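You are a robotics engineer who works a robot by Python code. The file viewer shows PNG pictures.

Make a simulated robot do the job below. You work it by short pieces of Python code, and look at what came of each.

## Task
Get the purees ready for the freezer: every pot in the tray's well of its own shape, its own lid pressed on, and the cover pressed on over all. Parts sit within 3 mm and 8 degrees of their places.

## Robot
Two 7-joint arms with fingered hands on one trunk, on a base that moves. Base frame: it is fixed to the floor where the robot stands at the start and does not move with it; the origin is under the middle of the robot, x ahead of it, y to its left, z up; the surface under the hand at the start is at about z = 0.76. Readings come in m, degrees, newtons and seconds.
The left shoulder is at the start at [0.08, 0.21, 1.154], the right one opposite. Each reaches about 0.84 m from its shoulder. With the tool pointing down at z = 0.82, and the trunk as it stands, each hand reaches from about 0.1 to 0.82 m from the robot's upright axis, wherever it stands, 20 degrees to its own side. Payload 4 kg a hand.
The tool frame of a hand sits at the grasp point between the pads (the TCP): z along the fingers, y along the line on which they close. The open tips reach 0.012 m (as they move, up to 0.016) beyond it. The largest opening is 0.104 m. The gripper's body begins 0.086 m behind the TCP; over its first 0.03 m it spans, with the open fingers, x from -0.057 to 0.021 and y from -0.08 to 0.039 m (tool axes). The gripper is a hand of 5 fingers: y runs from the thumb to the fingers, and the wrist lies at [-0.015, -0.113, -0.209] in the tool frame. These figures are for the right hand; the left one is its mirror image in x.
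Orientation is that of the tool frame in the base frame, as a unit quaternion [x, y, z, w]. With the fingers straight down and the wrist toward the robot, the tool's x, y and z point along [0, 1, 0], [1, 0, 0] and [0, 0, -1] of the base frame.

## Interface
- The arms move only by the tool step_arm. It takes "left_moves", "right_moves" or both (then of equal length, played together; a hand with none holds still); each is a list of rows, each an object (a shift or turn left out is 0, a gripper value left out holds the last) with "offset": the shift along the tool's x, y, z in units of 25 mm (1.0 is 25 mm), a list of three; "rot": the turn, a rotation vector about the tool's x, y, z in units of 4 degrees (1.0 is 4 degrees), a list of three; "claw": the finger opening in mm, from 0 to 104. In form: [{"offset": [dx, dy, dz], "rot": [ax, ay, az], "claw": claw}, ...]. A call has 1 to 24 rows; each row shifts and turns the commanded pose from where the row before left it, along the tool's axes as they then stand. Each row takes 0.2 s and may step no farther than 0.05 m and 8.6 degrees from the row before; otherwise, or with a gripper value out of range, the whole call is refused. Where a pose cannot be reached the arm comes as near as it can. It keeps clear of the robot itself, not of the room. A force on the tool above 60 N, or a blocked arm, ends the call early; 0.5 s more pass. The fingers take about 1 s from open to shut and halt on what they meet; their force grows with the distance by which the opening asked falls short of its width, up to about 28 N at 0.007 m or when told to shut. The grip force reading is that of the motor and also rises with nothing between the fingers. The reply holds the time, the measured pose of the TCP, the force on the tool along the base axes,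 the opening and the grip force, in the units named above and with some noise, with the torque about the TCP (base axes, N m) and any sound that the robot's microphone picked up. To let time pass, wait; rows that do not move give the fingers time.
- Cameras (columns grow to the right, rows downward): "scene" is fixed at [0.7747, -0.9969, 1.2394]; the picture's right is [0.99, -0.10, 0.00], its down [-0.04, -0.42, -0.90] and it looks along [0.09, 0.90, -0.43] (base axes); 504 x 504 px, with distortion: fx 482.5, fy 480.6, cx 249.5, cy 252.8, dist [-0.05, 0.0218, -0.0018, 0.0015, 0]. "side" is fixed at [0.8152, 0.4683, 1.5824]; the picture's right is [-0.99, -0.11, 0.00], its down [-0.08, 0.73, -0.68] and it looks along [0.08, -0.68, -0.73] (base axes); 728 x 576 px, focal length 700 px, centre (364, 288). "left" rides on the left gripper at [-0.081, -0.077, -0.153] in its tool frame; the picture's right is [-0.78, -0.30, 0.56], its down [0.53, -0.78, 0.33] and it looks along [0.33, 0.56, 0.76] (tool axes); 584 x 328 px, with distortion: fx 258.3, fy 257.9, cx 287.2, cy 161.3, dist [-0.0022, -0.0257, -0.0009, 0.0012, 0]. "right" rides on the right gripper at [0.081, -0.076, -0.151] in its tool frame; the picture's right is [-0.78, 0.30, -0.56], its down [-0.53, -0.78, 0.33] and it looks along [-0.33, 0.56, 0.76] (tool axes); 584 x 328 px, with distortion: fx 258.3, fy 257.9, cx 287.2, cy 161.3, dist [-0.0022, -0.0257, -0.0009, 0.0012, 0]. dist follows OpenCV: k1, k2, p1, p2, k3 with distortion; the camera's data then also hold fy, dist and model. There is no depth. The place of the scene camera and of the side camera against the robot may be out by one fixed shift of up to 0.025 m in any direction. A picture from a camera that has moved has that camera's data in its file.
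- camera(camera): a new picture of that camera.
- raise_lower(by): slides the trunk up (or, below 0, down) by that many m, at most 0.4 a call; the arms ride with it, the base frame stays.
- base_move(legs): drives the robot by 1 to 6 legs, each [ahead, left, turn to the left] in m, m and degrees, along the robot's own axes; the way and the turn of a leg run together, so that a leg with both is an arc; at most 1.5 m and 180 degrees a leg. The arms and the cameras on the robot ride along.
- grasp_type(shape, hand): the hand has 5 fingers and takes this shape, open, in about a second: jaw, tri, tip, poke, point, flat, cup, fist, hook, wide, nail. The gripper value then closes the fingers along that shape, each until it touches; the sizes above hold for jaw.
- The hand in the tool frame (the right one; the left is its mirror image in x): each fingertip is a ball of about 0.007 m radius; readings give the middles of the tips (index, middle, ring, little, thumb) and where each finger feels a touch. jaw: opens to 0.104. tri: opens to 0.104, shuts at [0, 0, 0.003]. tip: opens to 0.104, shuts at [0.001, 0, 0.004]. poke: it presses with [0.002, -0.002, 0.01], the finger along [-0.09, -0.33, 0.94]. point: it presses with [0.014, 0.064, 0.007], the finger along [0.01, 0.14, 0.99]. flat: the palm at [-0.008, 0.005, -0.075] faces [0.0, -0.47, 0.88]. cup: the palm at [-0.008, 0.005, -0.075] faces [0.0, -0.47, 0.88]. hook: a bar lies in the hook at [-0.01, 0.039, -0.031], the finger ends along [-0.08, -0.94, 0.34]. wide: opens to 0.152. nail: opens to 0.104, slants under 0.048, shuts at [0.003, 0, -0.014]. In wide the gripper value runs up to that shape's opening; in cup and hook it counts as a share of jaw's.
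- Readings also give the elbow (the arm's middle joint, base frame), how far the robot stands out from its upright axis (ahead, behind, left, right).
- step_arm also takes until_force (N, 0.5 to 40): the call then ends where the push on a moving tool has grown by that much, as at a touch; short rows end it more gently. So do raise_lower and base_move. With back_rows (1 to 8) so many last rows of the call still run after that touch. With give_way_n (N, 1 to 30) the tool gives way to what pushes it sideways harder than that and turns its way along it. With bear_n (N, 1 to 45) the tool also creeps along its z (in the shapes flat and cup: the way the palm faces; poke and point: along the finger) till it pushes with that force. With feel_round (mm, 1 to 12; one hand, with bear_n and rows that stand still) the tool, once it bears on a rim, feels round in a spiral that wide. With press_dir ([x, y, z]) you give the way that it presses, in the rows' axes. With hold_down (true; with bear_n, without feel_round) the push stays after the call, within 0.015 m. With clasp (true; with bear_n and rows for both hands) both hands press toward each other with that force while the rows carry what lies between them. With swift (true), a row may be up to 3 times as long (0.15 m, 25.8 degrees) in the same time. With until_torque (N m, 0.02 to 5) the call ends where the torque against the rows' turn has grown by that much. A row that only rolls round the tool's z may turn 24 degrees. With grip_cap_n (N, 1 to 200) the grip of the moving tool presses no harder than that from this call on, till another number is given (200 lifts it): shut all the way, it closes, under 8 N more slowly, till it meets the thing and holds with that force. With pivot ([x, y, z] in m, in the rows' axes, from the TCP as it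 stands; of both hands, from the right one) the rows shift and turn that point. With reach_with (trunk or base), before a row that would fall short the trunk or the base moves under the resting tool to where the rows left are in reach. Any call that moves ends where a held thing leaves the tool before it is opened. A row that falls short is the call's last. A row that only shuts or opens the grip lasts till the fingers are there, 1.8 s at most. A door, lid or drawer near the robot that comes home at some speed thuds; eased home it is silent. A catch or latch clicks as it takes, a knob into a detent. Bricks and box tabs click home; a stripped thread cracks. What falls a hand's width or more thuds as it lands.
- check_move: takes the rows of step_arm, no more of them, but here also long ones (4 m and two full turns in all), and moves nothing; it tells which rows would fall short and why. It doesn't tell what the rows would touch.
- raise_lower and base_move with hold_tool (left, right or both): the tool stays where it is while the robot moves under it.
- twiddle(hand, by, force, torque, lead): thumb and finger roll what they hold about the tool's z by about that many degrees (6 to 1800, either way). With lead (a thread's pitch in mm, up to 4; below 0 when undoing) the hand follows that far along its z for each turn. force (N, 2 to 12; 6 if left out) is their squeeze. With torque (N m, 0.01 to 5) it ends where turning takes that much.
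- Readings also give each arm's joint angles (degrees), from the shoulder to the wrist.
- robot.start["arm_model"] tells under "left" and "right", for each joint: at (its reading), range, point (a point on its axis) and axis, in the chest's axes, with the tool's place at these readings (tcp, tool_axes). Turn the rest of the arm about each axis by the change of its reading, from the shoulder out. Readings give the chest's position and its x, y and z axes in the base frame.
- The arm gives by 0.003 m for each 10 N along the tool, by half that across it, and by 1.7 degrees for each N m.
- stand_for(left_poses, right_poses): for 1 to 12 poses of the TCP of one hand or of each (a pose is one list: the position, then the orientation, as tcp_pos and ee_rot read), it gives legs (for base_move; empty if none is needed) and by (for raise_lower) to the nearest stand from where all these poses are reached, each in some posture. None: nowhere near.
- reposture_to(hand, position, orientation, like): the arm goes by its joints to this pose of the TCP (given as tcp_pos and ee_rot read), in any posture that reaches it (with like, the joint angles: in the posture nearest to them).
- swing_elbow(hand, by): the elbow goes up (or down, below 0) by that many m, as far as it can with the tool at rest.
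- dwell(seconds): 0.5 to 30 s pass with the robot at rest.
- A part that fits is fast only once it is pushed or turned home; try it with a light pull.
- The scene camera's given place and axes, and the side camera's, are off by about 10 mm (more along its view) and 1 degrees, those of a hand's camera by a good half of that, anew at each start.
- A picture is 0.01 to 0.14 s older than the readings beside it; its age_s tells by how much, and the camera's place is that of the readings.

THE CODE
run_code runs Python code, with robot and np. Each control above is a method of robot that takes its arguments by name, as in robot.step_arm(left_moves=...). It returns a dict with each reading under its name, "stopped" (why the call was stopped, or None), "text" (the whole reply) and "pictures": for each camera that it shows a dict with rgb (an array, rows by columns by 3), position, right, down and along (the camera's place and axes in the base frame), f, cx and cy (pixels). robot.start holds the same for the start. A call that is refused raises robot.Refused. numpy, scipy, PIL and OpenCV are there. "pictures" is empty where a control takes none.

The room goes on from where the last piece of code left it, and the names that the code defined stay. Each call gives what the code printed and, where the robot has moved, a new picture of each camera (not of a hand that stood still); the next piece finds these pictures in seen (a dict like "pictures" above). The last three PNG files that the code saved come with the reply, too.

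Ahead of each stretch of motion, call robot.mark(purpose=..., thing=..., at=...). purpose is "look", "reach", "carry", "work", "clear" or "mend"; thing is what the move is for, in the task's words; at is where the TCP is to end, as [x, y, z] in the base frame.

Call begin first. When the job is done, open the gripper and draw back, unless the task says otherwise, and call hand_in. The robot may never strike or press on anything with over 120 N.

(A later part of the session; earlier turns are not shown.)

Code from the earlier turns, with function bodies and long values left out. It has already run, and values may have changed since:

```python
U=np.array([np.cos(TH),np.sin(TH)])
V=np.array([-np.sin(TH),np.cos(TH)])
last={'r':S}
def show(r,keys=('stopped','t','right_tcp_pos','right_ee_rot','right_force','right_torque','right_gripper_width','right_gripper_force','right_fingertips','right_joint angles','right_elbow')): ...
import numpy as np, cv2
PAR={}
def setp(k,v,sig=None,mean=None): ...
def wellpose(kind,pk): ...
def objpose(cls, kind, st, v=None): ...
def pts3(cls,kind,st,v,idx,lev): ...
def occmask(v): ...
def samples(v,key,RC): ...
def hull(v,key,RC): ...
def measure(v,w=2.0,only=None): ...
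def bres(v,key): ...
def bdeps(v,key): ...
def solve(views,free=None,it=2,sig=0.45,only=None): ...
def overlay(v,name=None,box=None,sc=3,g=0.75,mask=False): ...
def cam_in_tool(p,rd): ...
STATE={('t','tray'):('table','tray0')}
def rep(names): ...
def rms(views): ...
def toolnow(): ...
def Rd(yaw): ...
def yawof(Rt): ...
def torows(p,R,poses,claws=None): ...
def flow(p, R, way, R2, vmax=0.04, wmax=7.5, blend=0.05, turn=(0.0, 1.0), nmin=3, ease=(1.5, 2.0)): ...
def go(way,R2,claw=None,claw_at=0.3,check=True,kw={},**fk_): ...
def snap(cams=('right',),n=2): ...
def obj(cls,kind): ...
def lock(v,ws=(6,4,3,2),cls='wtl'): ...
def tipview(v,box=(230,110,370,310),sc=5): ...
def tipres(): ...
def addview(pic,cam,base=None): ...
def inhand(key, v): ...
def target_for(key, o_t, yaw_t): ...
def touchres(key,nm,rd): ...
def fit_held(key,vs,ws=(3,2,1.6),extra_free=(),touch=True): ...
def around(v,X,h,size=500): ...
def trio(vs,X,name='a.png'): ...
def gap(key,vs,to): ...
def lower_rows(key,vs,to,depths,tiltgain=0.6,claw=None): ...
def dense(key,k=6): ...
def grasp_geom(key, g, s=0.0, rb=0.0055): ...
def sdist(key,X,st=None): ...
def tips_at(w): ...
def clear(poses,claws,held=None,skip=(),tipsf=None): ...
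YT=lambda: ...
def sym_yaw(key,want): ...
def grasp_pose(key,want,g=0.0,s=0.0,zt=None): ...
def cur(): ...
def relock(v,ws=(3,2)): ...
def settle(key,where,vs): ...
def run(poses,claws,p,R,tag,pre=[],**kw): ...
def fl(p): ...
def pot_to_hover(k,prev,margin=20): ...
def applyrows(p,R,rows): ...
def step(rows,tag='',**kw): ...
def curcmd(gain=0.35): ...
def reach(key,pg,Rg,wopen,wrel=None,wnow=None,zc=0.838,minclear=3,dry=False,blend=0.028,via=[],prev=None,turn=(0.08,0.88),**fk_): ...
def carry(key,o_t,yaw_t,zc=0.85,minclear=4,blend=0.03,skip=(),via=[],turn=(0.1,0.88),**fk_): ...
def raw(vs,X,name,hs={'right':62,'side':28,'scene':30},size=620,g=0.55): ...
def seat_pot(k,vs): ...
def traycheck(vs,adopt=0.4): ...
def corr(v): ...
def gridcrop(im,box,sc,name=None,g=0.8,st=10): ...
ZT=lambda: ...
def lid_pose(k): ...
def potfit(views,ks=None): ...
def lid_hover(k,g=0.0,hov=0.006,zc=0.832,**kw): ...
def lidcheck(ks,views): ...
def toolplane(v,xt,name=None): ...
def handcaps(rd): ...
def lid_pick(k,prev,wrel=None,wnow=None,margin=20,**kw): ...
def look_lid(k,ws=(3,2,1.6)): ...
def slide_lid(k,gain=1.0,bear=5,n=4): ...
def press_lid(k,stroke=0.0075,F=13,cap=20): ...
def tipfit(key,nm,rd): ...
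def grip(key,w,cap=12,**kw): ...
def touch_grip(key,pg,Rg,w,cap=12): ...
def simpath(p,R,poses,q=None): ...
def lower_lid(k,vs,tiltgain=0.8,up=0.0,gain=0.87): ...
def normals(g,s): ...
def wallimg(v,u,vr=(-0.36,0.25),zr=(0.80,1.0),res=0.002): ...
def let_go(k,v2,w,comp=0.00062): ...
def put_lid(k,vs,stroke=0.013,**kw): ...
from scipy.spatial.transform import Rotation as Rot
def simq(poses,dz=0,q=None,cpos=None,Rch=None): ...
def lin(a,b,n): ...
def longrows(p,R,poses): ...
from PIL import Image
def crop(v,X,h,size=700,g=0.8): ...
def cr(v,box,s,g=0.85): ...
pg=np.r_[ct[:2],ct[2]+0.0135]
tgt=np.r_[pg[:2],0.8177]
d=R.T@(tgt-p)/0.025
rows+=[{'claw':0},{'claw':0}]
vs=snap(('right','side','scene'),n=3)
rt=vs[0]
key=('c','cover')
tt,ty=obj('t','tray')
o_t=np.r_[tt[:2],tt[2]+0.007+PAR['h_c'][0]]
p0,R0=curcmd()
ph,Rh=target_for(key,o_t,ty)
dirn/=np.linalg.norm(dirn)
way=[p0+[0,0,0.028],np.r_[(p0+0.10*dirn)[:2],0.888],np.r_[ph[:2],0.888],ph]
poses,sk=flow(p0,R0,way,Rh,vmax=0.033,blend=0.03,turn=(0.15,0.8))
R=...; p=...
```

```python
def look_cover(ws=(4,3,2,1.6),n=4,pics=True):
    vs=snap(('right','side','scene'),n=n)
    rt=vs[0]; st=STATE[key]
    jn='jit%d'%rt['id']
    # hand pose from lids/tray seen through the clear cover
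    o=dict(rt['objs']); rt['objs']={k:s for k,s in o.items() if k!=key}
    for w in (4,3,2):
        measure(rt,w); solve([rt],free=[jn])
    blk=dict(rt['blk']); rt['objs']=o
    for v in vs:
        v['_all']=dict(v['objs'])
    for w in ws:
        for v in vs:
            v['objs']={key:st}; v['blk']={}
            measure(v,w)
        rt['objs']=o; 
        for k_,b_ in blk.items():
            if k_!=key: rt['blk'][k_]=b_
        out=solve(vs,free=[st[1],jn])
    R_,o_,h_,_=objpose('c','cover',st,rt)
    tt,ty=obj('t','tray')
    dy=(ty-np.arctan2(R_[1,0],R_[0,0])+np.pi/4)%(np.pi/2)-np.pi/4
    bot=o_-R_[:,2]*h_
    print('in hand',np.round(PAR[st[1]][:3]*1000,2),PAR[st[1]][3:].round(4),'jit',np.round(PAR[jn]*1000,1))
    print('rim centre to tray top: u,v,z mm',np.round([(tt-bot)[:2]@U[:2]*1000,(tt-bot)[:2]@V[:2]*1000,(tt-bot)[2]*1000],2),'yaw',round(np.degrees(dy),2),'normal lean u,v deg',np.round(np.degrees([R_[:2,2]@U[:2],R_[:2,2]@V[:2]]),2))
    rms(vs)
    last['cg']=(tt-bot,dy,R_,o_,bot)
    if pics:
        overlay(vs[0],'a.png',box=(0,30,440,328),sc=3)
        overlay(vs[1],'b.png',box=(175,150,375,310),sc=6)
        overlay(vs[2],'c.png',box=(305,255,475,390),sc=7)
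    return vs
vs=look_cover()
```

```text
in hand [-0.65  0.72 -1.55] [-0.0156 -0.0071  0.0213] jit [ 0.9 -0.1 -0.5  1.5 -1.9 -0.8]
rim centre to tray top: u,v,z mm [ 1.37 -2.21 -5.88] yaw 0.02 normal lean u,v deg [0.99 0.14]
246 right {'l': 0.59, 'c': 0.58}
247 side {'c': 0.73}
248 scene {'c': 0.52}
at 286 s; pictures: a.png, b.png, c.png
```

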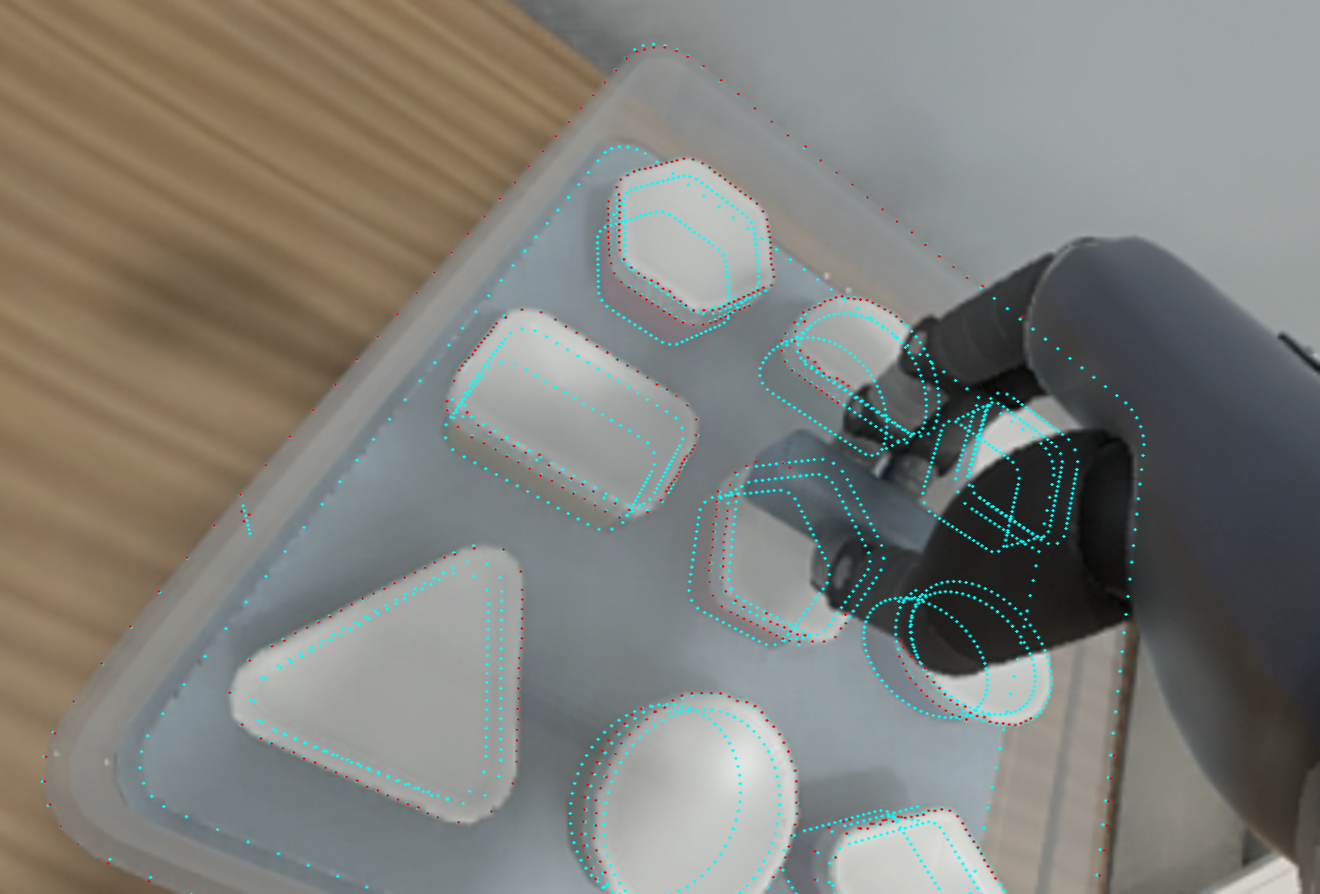

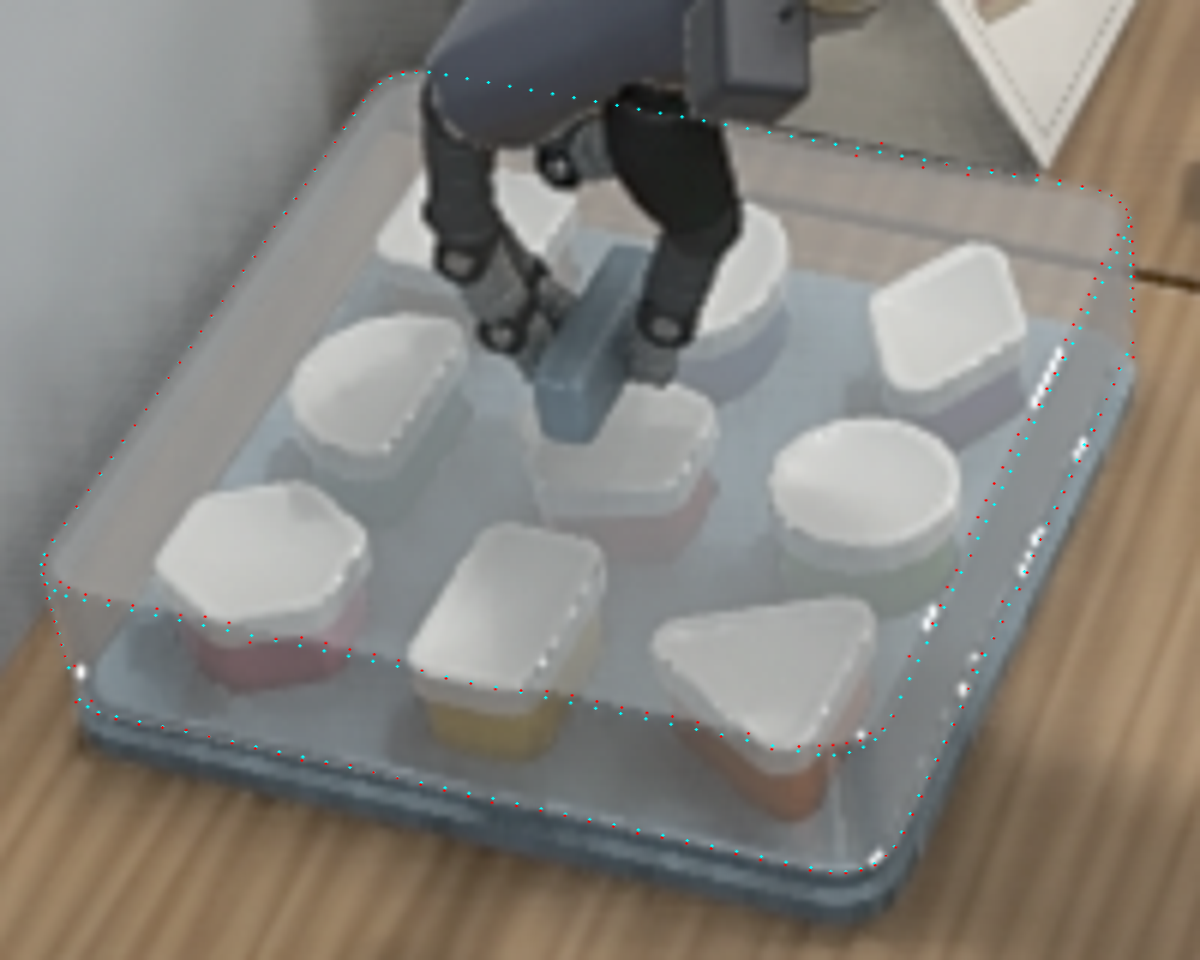

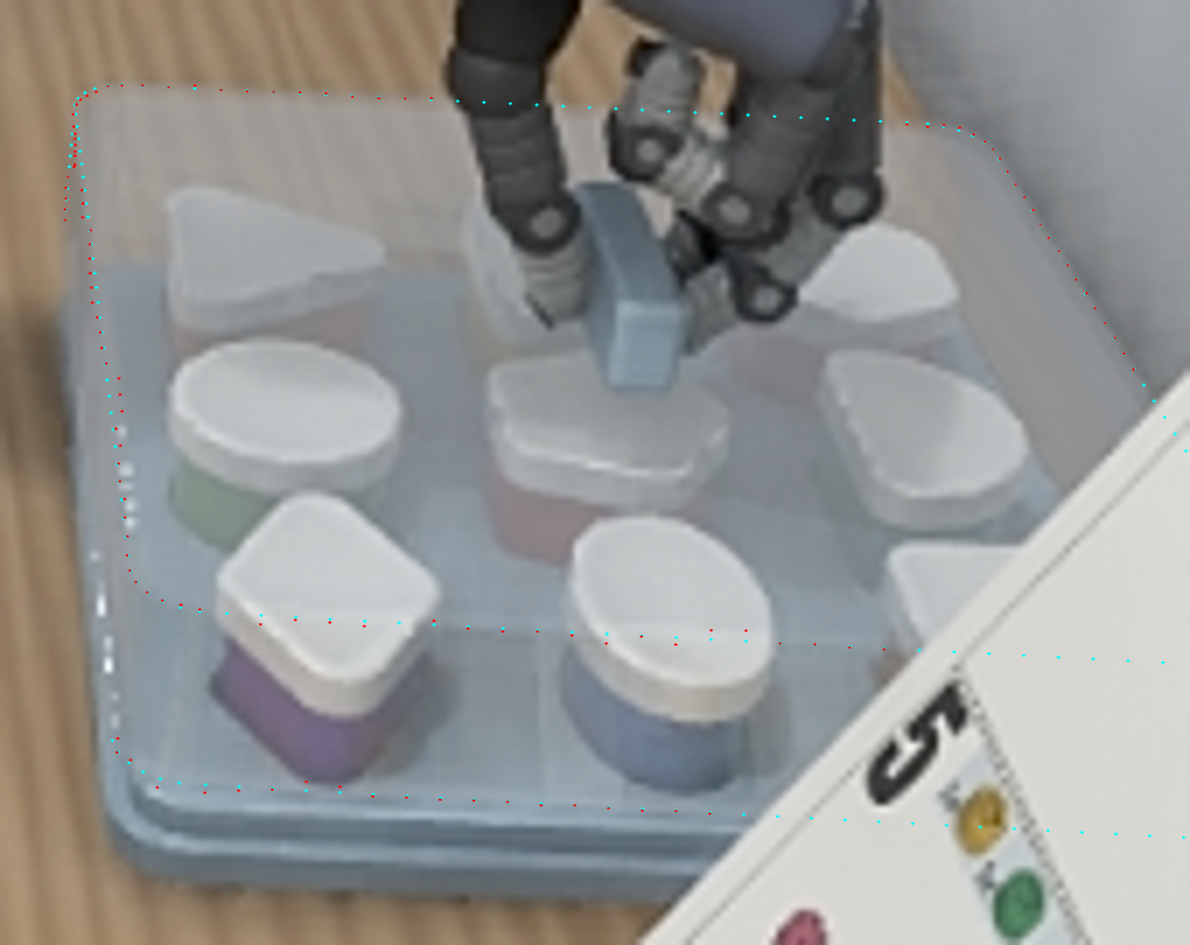

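```python
tt,ty=obj('t','tray'); hc=PAR['h_c'][0]
p,R=cur()
def tgt_at(depth): return target_for(key,np.r_[tt[:2],tt[2]+hc-depth],ty)
p1,R1=tgt_at(-0.003)
print('delta mm',np.round((p1-p)*1000,2),'rot deg',np.round(np.degrees(Rot.from_matrix(R.T@R1).as_rotvec()),2))
g=0.9
p1=np.r_[(p+g*(p1-p))[:2],p1[2]]
Rm=R@Rot.from_rotvec(0.6*Rot.from_matrix(R.T@R1).as_rotvec()).as_matrix()
poses=[(p+0.6*(p1-p),Rm),(p1,R1)]+[(p1-[0,0,z],R1) for z in (0.002,0.004,0.006,0.008,0.010,0.012)]
rows=torows(p,R,poses)
r=step(rows,'lower cover',until_force=3.5)
show(last['r']); print(last['r'].get('right_touch'))
vs=look_cover()
```

```text
delta mm [-0.04 -2.38 -2.86] rot deg [-0.99  0.14 -0.02]
STOPPED: stopped in row 8 (right hand): the force on the tool changed by as much as was asked; the 
{'stopped': "stopped in row 8 (right hand): the force on the tool changed by as much as was asked; the commanded pose now lies on the row's line, as far along as the tool got", 't': 288.6, 'right_tcp_pos': [1.067, -0.3784, 0.8279], 'right_ee_rot': [0.766, 0.642, 0.005, 0.004], 'right_force': [0.9, 1.1, 0.0], 'right_torque': [-0.04, -0.08, 0.03], 'right_gripper_width': 0.0106, 'right_gripper_force': 20.1, 'right_fingertips': [[0.0092, 0.0123, 0.0038], [-0.008, 0.0116, 0.0044], [-0.0245, -0.0053, -0.0649], [-0.0363, -0.0059, -0.0714], [0.0016, -0.0127, 0.0028]], 'right_joint angles': [78.7, 20.3, -25.4, 63.6, 14.3, -44.5, -8.7], 'right_elbow': [0.6591, -0.2941, 1.0587]}
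[[0.0089, 0.0078, 0.0039], [-0.0081, 0.008, 0.0042], None, None, [0.0009, -0.0083, 0.0034]]
in hand [-0.57  0.89 -2.07] [-0.0152 -0.0067  0.0183] jit [ 0.5  0.4  0.1  2.  -1.3  1.5]
rim centre to tray top: u,v,z mm [-0.91  0.36  5.37] yaw 0.01 normal lean u,v deg [0.12 0.11]
249 right {'l': 0.59, 'c': 0.43}
250 side {'c': 0.9}
251 scene {'c': 0.65}
at 289 s; pictures: scene, right, side, a.png, b.png, c.png
```

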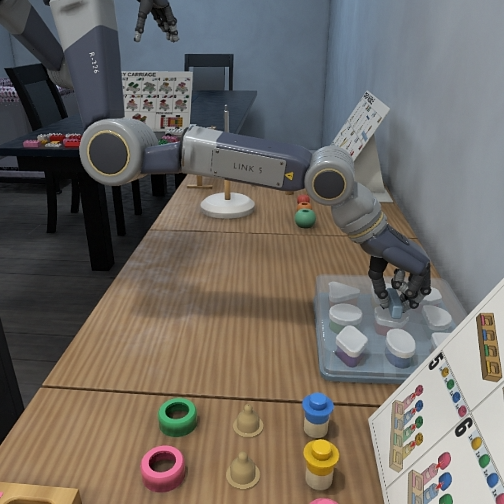

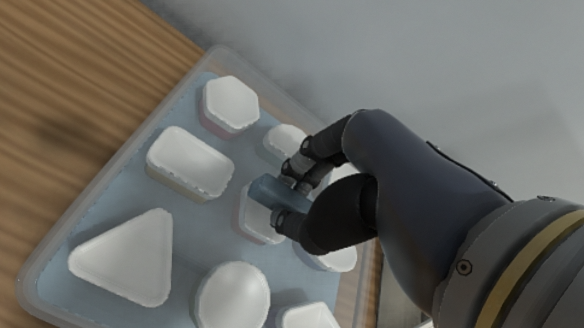

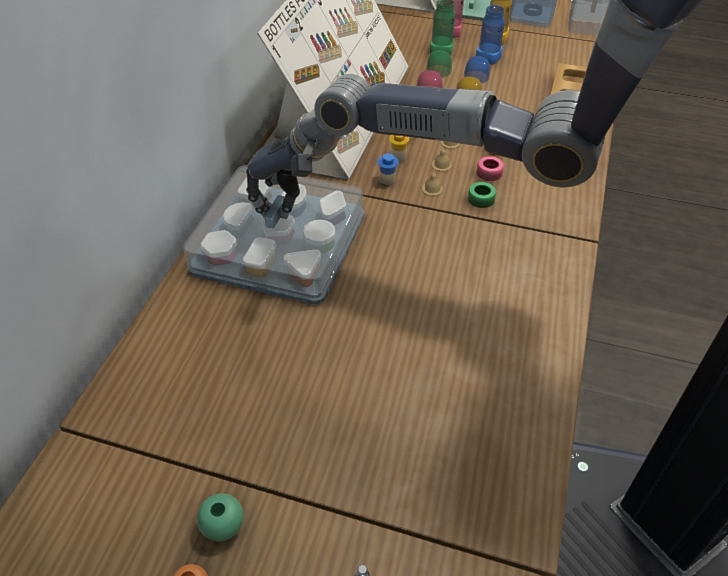

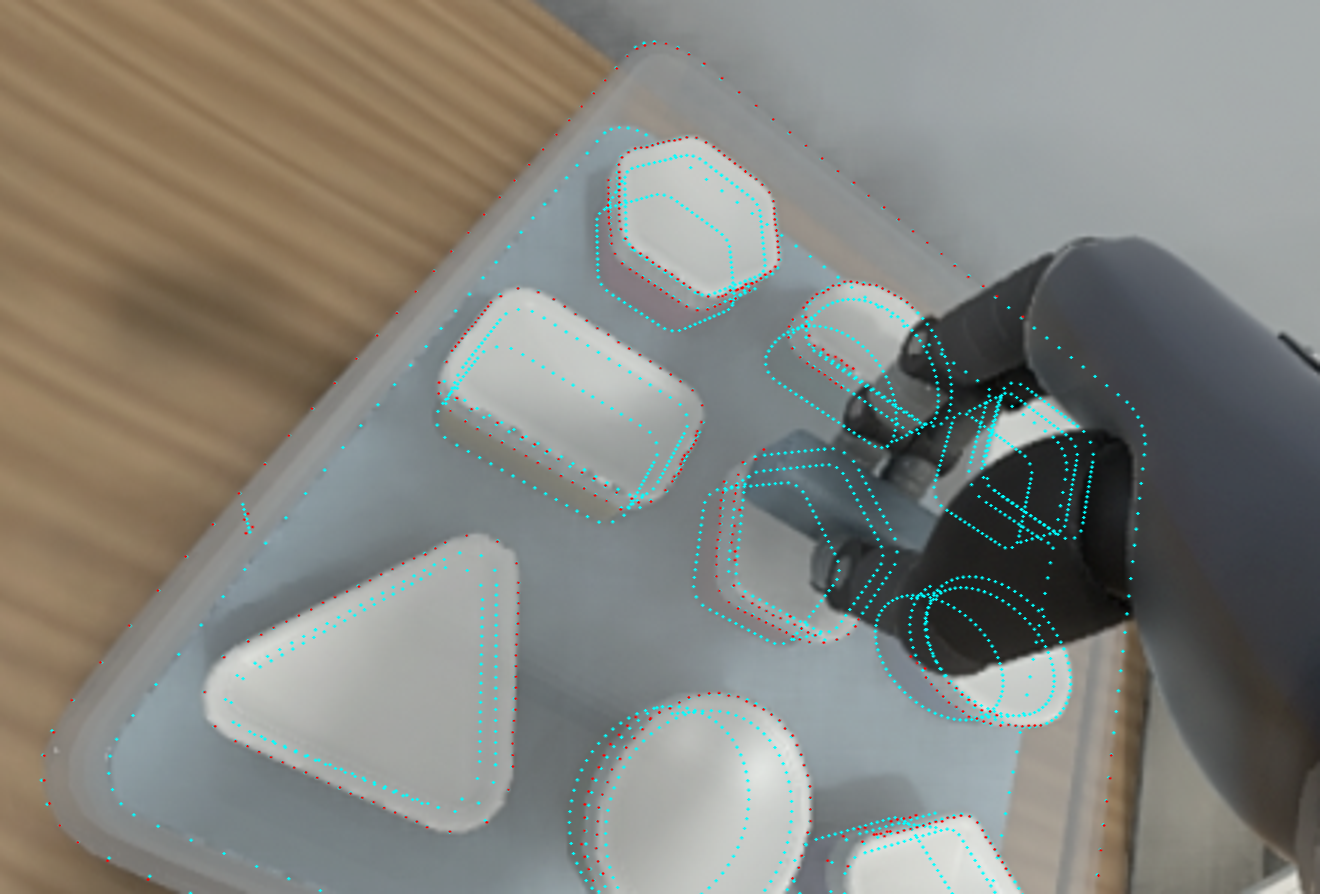

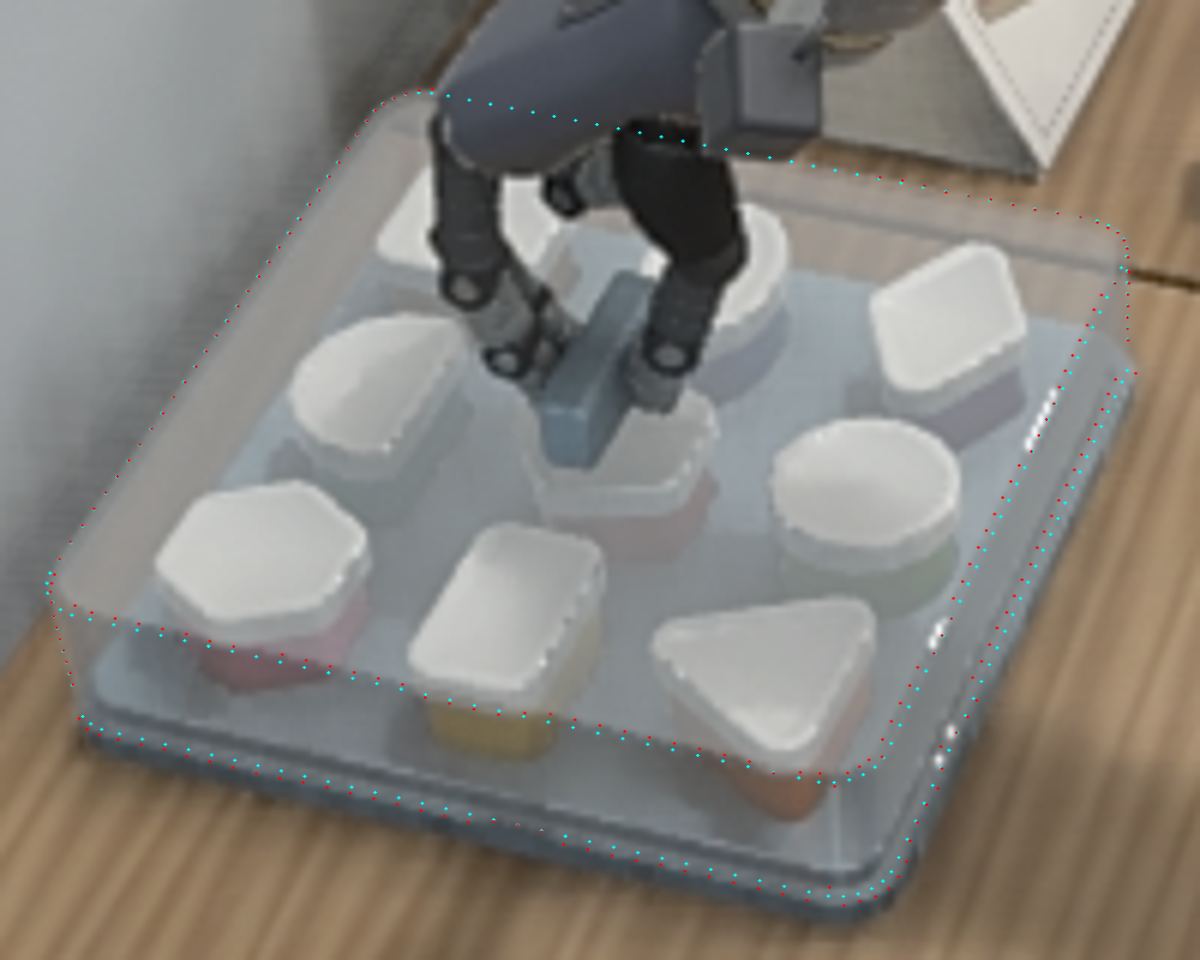

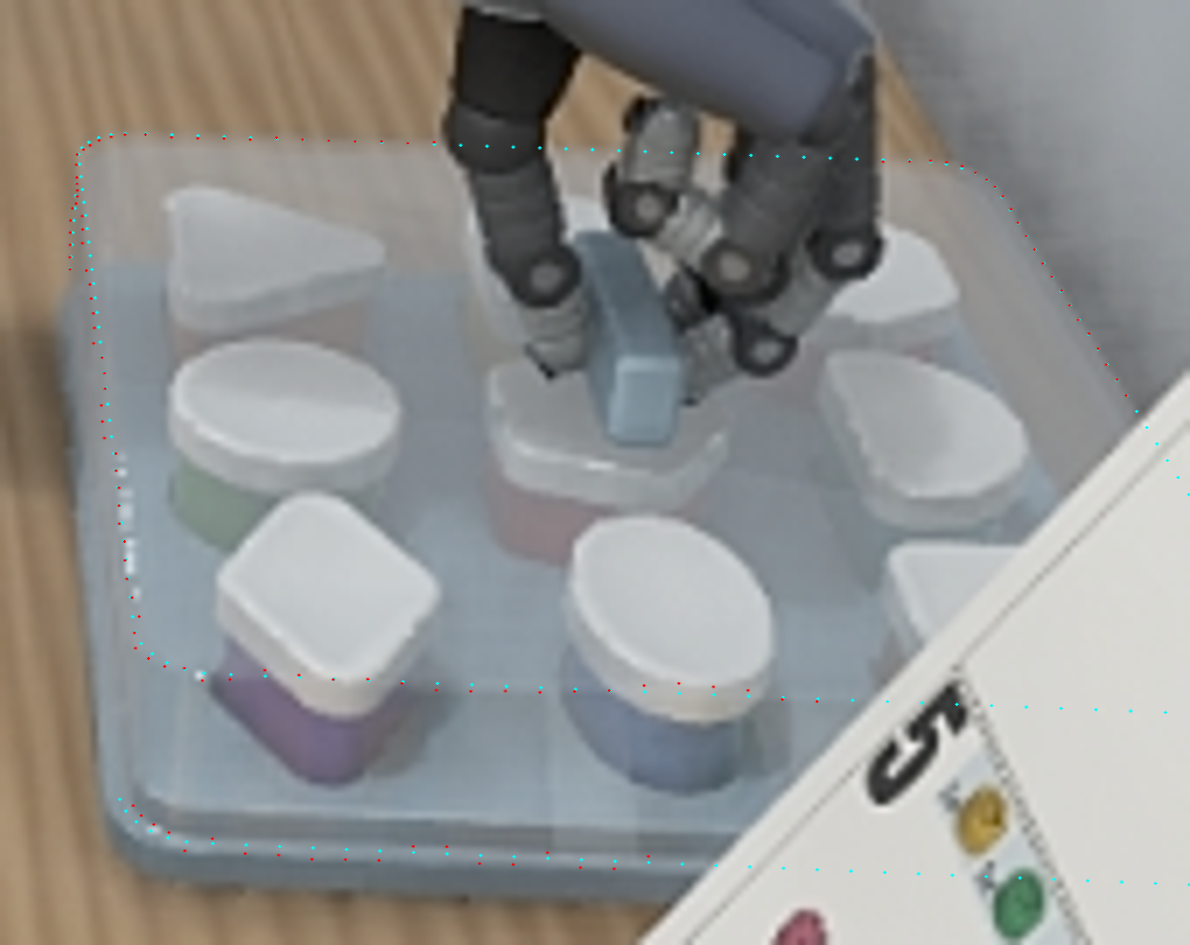

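```python
p,R=cur()
robot.mark(purpose='work',thing='press the cover on',at=fl(p-[0,0,0.003]))
z0=last['r']['right_tcp_pos'][2]
dn=R.T@np.array([0,0,-1.0])
rows=[{'offset':[float(x) for x in dn*0.0015/0.025]} for _ in range(14)]
r=step(rows,'press cover',until_force=20)
show(last['r']); print(last['r'].get('right_touch'), 'dz',last['r']['right_tcp_pos'][2]-z0)
print([l for l in last['r']['text'].split('\n') if 'heard' in l])
vs=look_cover()
```

```text
STOPPED: stopped in row 10 (right hand): the force on the tool changed by as much as was asked; the
TEXT: ['heard: snap']
{'stopped': "stopped in row 10 (right hand): the force on the tool changed by as much as was asked; the commanded pose now lies on the row's line, as far along as the tool got", 't': 291.2, 'right_tcp_pos': [1.0699, -0.3797, 0.8274], 'right_ee_rot': [0.767, 0.642, 0.009, 0.009], 'right_force': [-0.5, 1.3, 4.0], 'right_torque': [-0.02, -0.02, 0.03], 'right_gripper_width': 0.0106, 'right_gripper_force': 19.9, 'right_fingertips': [[0.0082, 0.0117, 0.0038], [-0.008, 0.0116, 0.0044], [-0.0245, -0.004, -0.0651], [-0.0363, -0.0059, -0.0714], [0.0015, -0.0121, 0.002]], 'right_joint angles': [78.5, 20.3, -25.1, 63.3, 14.2, -43.8, -8.8], 'right_elbow': [0.6602, -0.2922, 1.0565]}
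[[0.0081, 0.0082, 0.0035], [-0.0075, 0.0079, 0.0032], None, None, [0.0017, -0.0078, 0.003]] dz -0.0004999999999999449
['heard: snap']
in hand [ 0.27  1.18 -5.85] [-0.0152 -0.0106  0.027 ] jit [-1.1  0.3 -0.2 -1.4 -1.   3.7]
rim centre to tray top: u,v,z mm [-1.87 -0.07  5.55] yaw 0.08 normal lean u,v deg [0.09 0.45]
252 right {'l': 0.59, 'c': 0.44}
253 side {'c': 0.8}
254 scene {'c': 0.65}
at 291 s; pictures: scene, side, a.png, b.png, c.png
```

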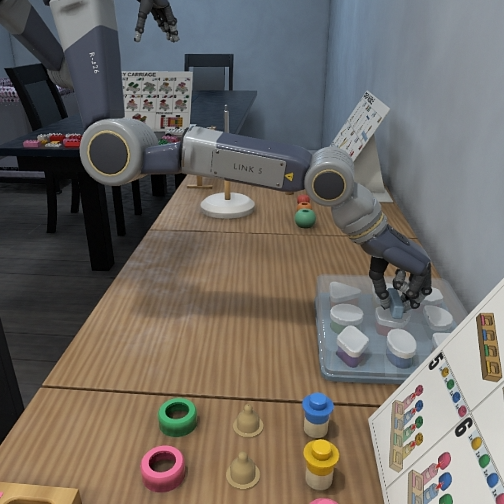

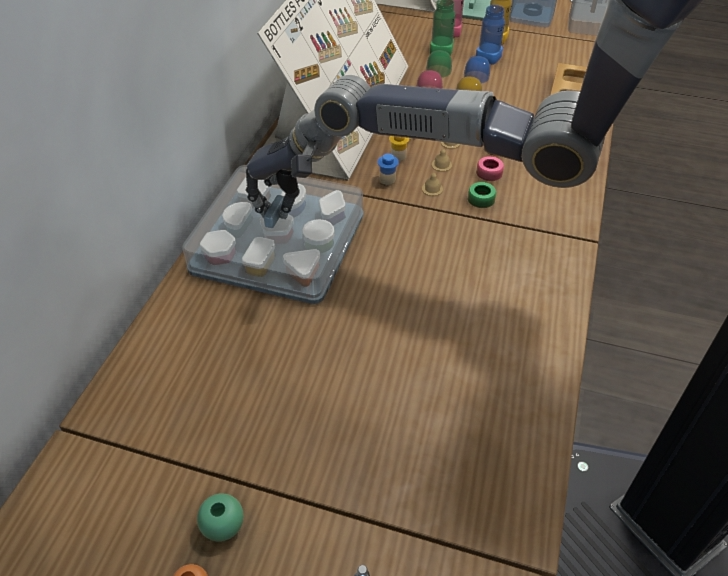

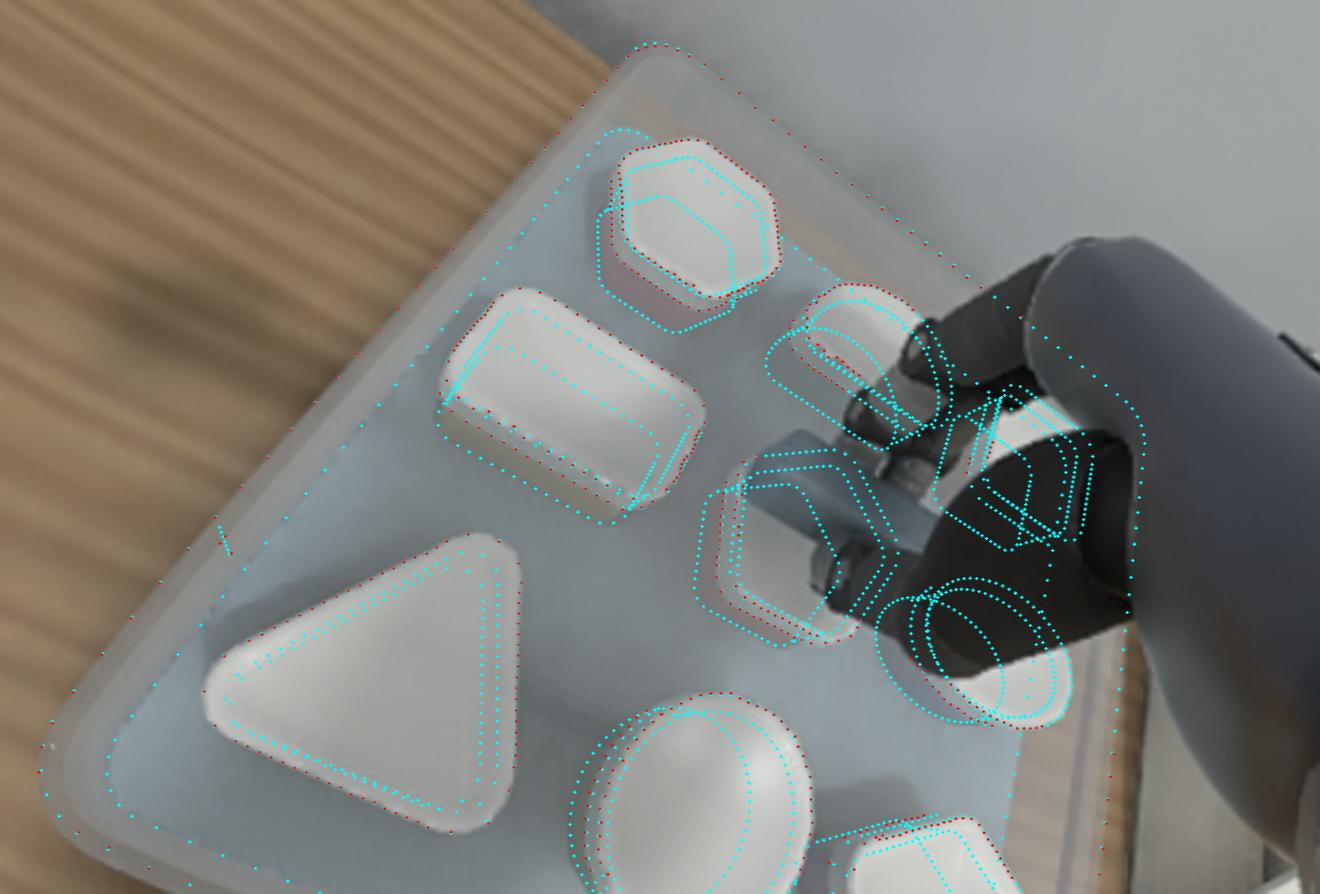

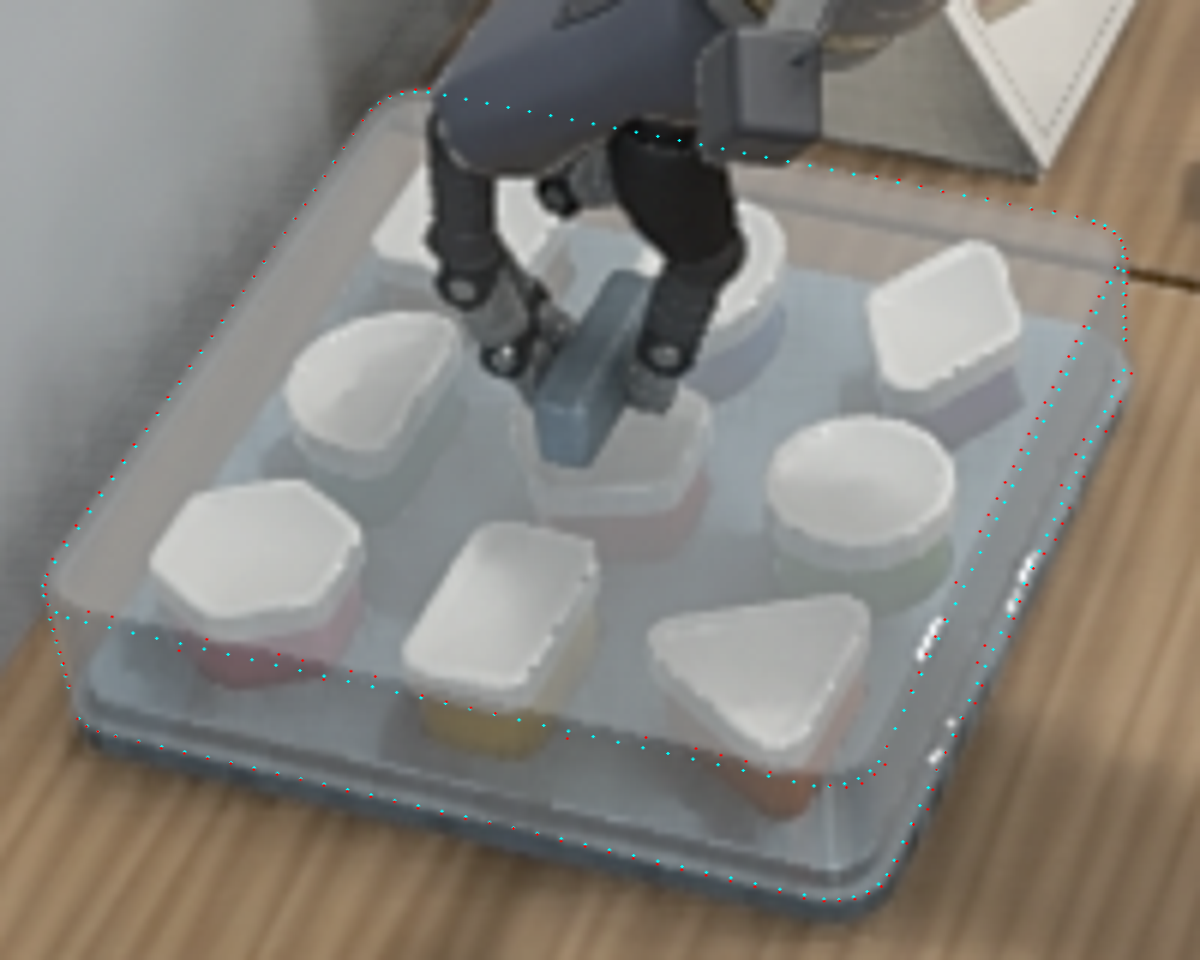

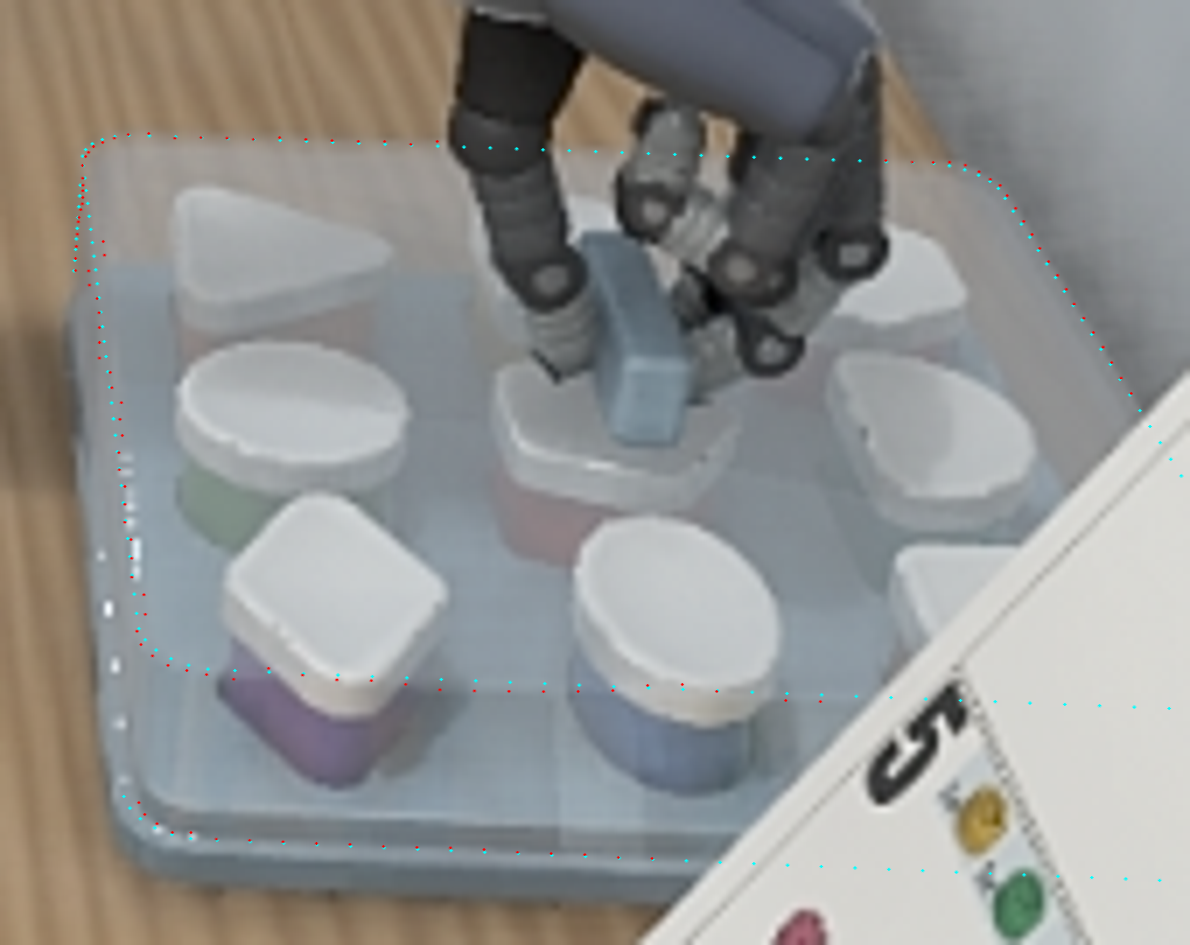

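```python
p,R=cur()
pe=np.array([0.91,-0.325,0.96])
robot.mark(purpose='clear',thing='cover',at=fl(pe))
up=R.T@np.array([0,0,1.0])
r=step([{'offset':[float(x) for x in up*0.002/0.025]},{'claw':42}],'let go cover')
print(last['r']['right_force'],last['r']['right_gripper_width'],last['r'].get('right_touch'))
if last['r']['right_gripper_width']>0.03:
    p0,R0=curcmd()
    poses,sk=flow(p0,R0,[p0+[0,0,0.06],pe],Rd(ty),vmax=0.036,blend=0.035,turn=(0.2,0.9))
    claws=list(np.interp(np.arange(len(poses)),[0,1,len(poses)-2],[42,44,100]))
    for (p_,R_),c in zip(poses,claws): print(np.round(p_,3),round(c))
    r=run(poses,claws,p0,R0,'draw back')
    show(last['r'])
```

```text
[-0.4, 0.1, -0.1] 0.0328 [None, None, None, None, [0.0015, -0.0073, -0.0002]]
  seen-cmd deg [0.17 0.04 0.25]
[ 1.067 -0.378  0.837] 42
[ 1.065 -0.377  0.866] 44
[ 1.049 -0.372  0.893] 53
[ 1.022 -0.363  0.907] 63
[ 0.994 -0.353  0.921] 72
[ 0.966 -0.344  0.934] 81
[ 0.938 -0.334  0.947] 91
[ 0.917 -0.327  0.957] 100
[ 0.91  -0.325  0.96 ] 100
draw back rows 9 t 296.0 elbow [ 0.549 -0.195  1.05 ] chest z 1.3454 F [-0.6, -0.3, -0.8] joints [84.0, -8.0, -19.0, 117.0, 8.0, -75.0, -16.0]
{'stopped': None, 't': 296.0, 'right_tcp_pos': [0.9117, -0.3247, 0.9613], 'right_ee_rot': [0.768, 0.64, 0.0, -0.003], 'right_force': [-0.6, -0.3, -0.8], 'right_torque': [0.0, -0.02, 0.01], 'right_gripper_width': 0.0969, 'right_gripper_force': 0.0, 'right_fingertips': [[0.0088, 0.0569, 0.0022], [-0.009, 0.0571, 0.0037], [-0.0247, -0.0076, -0.0546], [-0.0359, -0.0087, -0.0618], [0.0004, -0.058, 0.0021]], 'right_joint angles': [84.2, -7.6, -18.6, 117.3, 7.8, -74.7, -16.0], 'right_elbow': [0.5494, -0.1952, 1.0504]}
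at 296 s; pictures: scene, right, side
```

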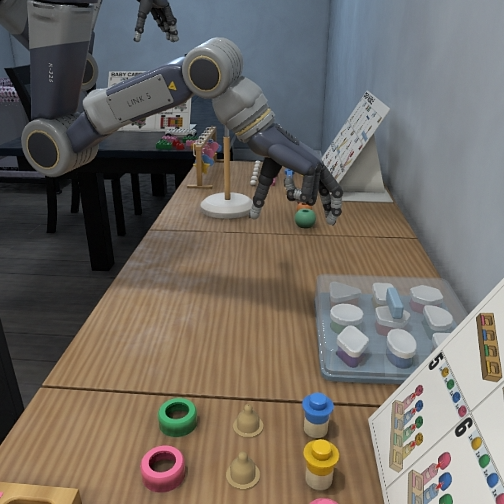

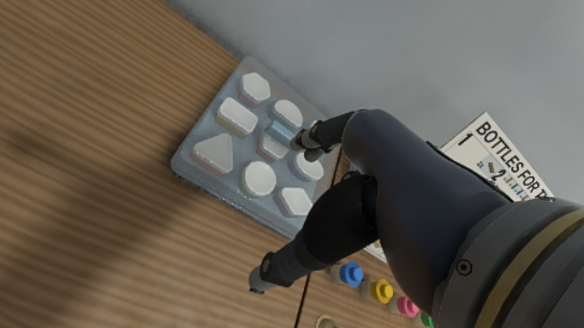

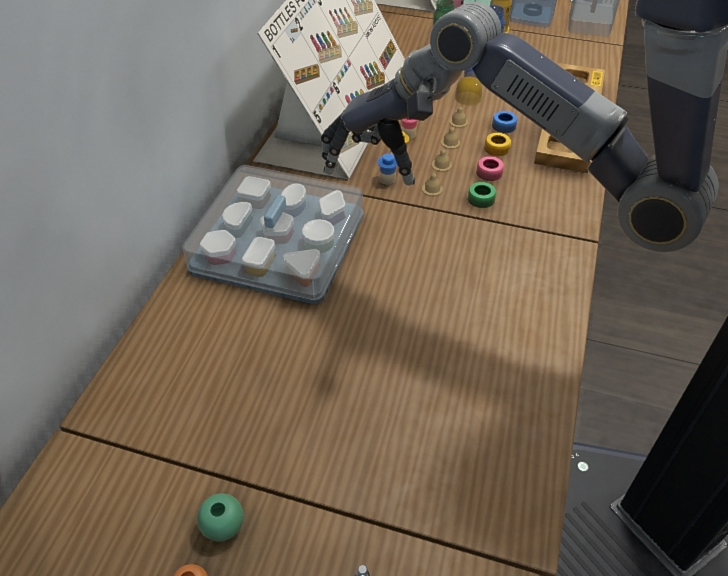

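```python
tt,ty=obj('t','tray')
# cover as a free body, starting from its last measured pose
print('free param example',STATE[('l','sq')],PAR[STATE[('l','sq')][1]])
ex=PAR[STATE[('l','sq')][1]]
Rl,ol,hl,_=objpose('l','sq',STATE[('l','sq')]); print(ol,np.arctan2(Rl[1,0],Rl[0,0]))
vs=snap(('right','side','scene'),n=5)
a=cr(vs[1],(175,150,375,310),6); b=cr(vs[2],(305,260,475,392),7); c=cr(vs[0],(160,45,350,245),5)
Image.fromarray(a).save('a.png'); Image.fromarray(b).save('b.png'); Image.fromarray(c).save('c.png')
```

```text
free param example ('free', 'l_sq_s230') [ 1.1251 -0.4608 -0.178   0.8055 -0.009  -0.0037]
[ 1.1251 -0.4608  0.8055] -0.17800503761373335
at 296 s; pictures: a.png, b.png, c.png
```

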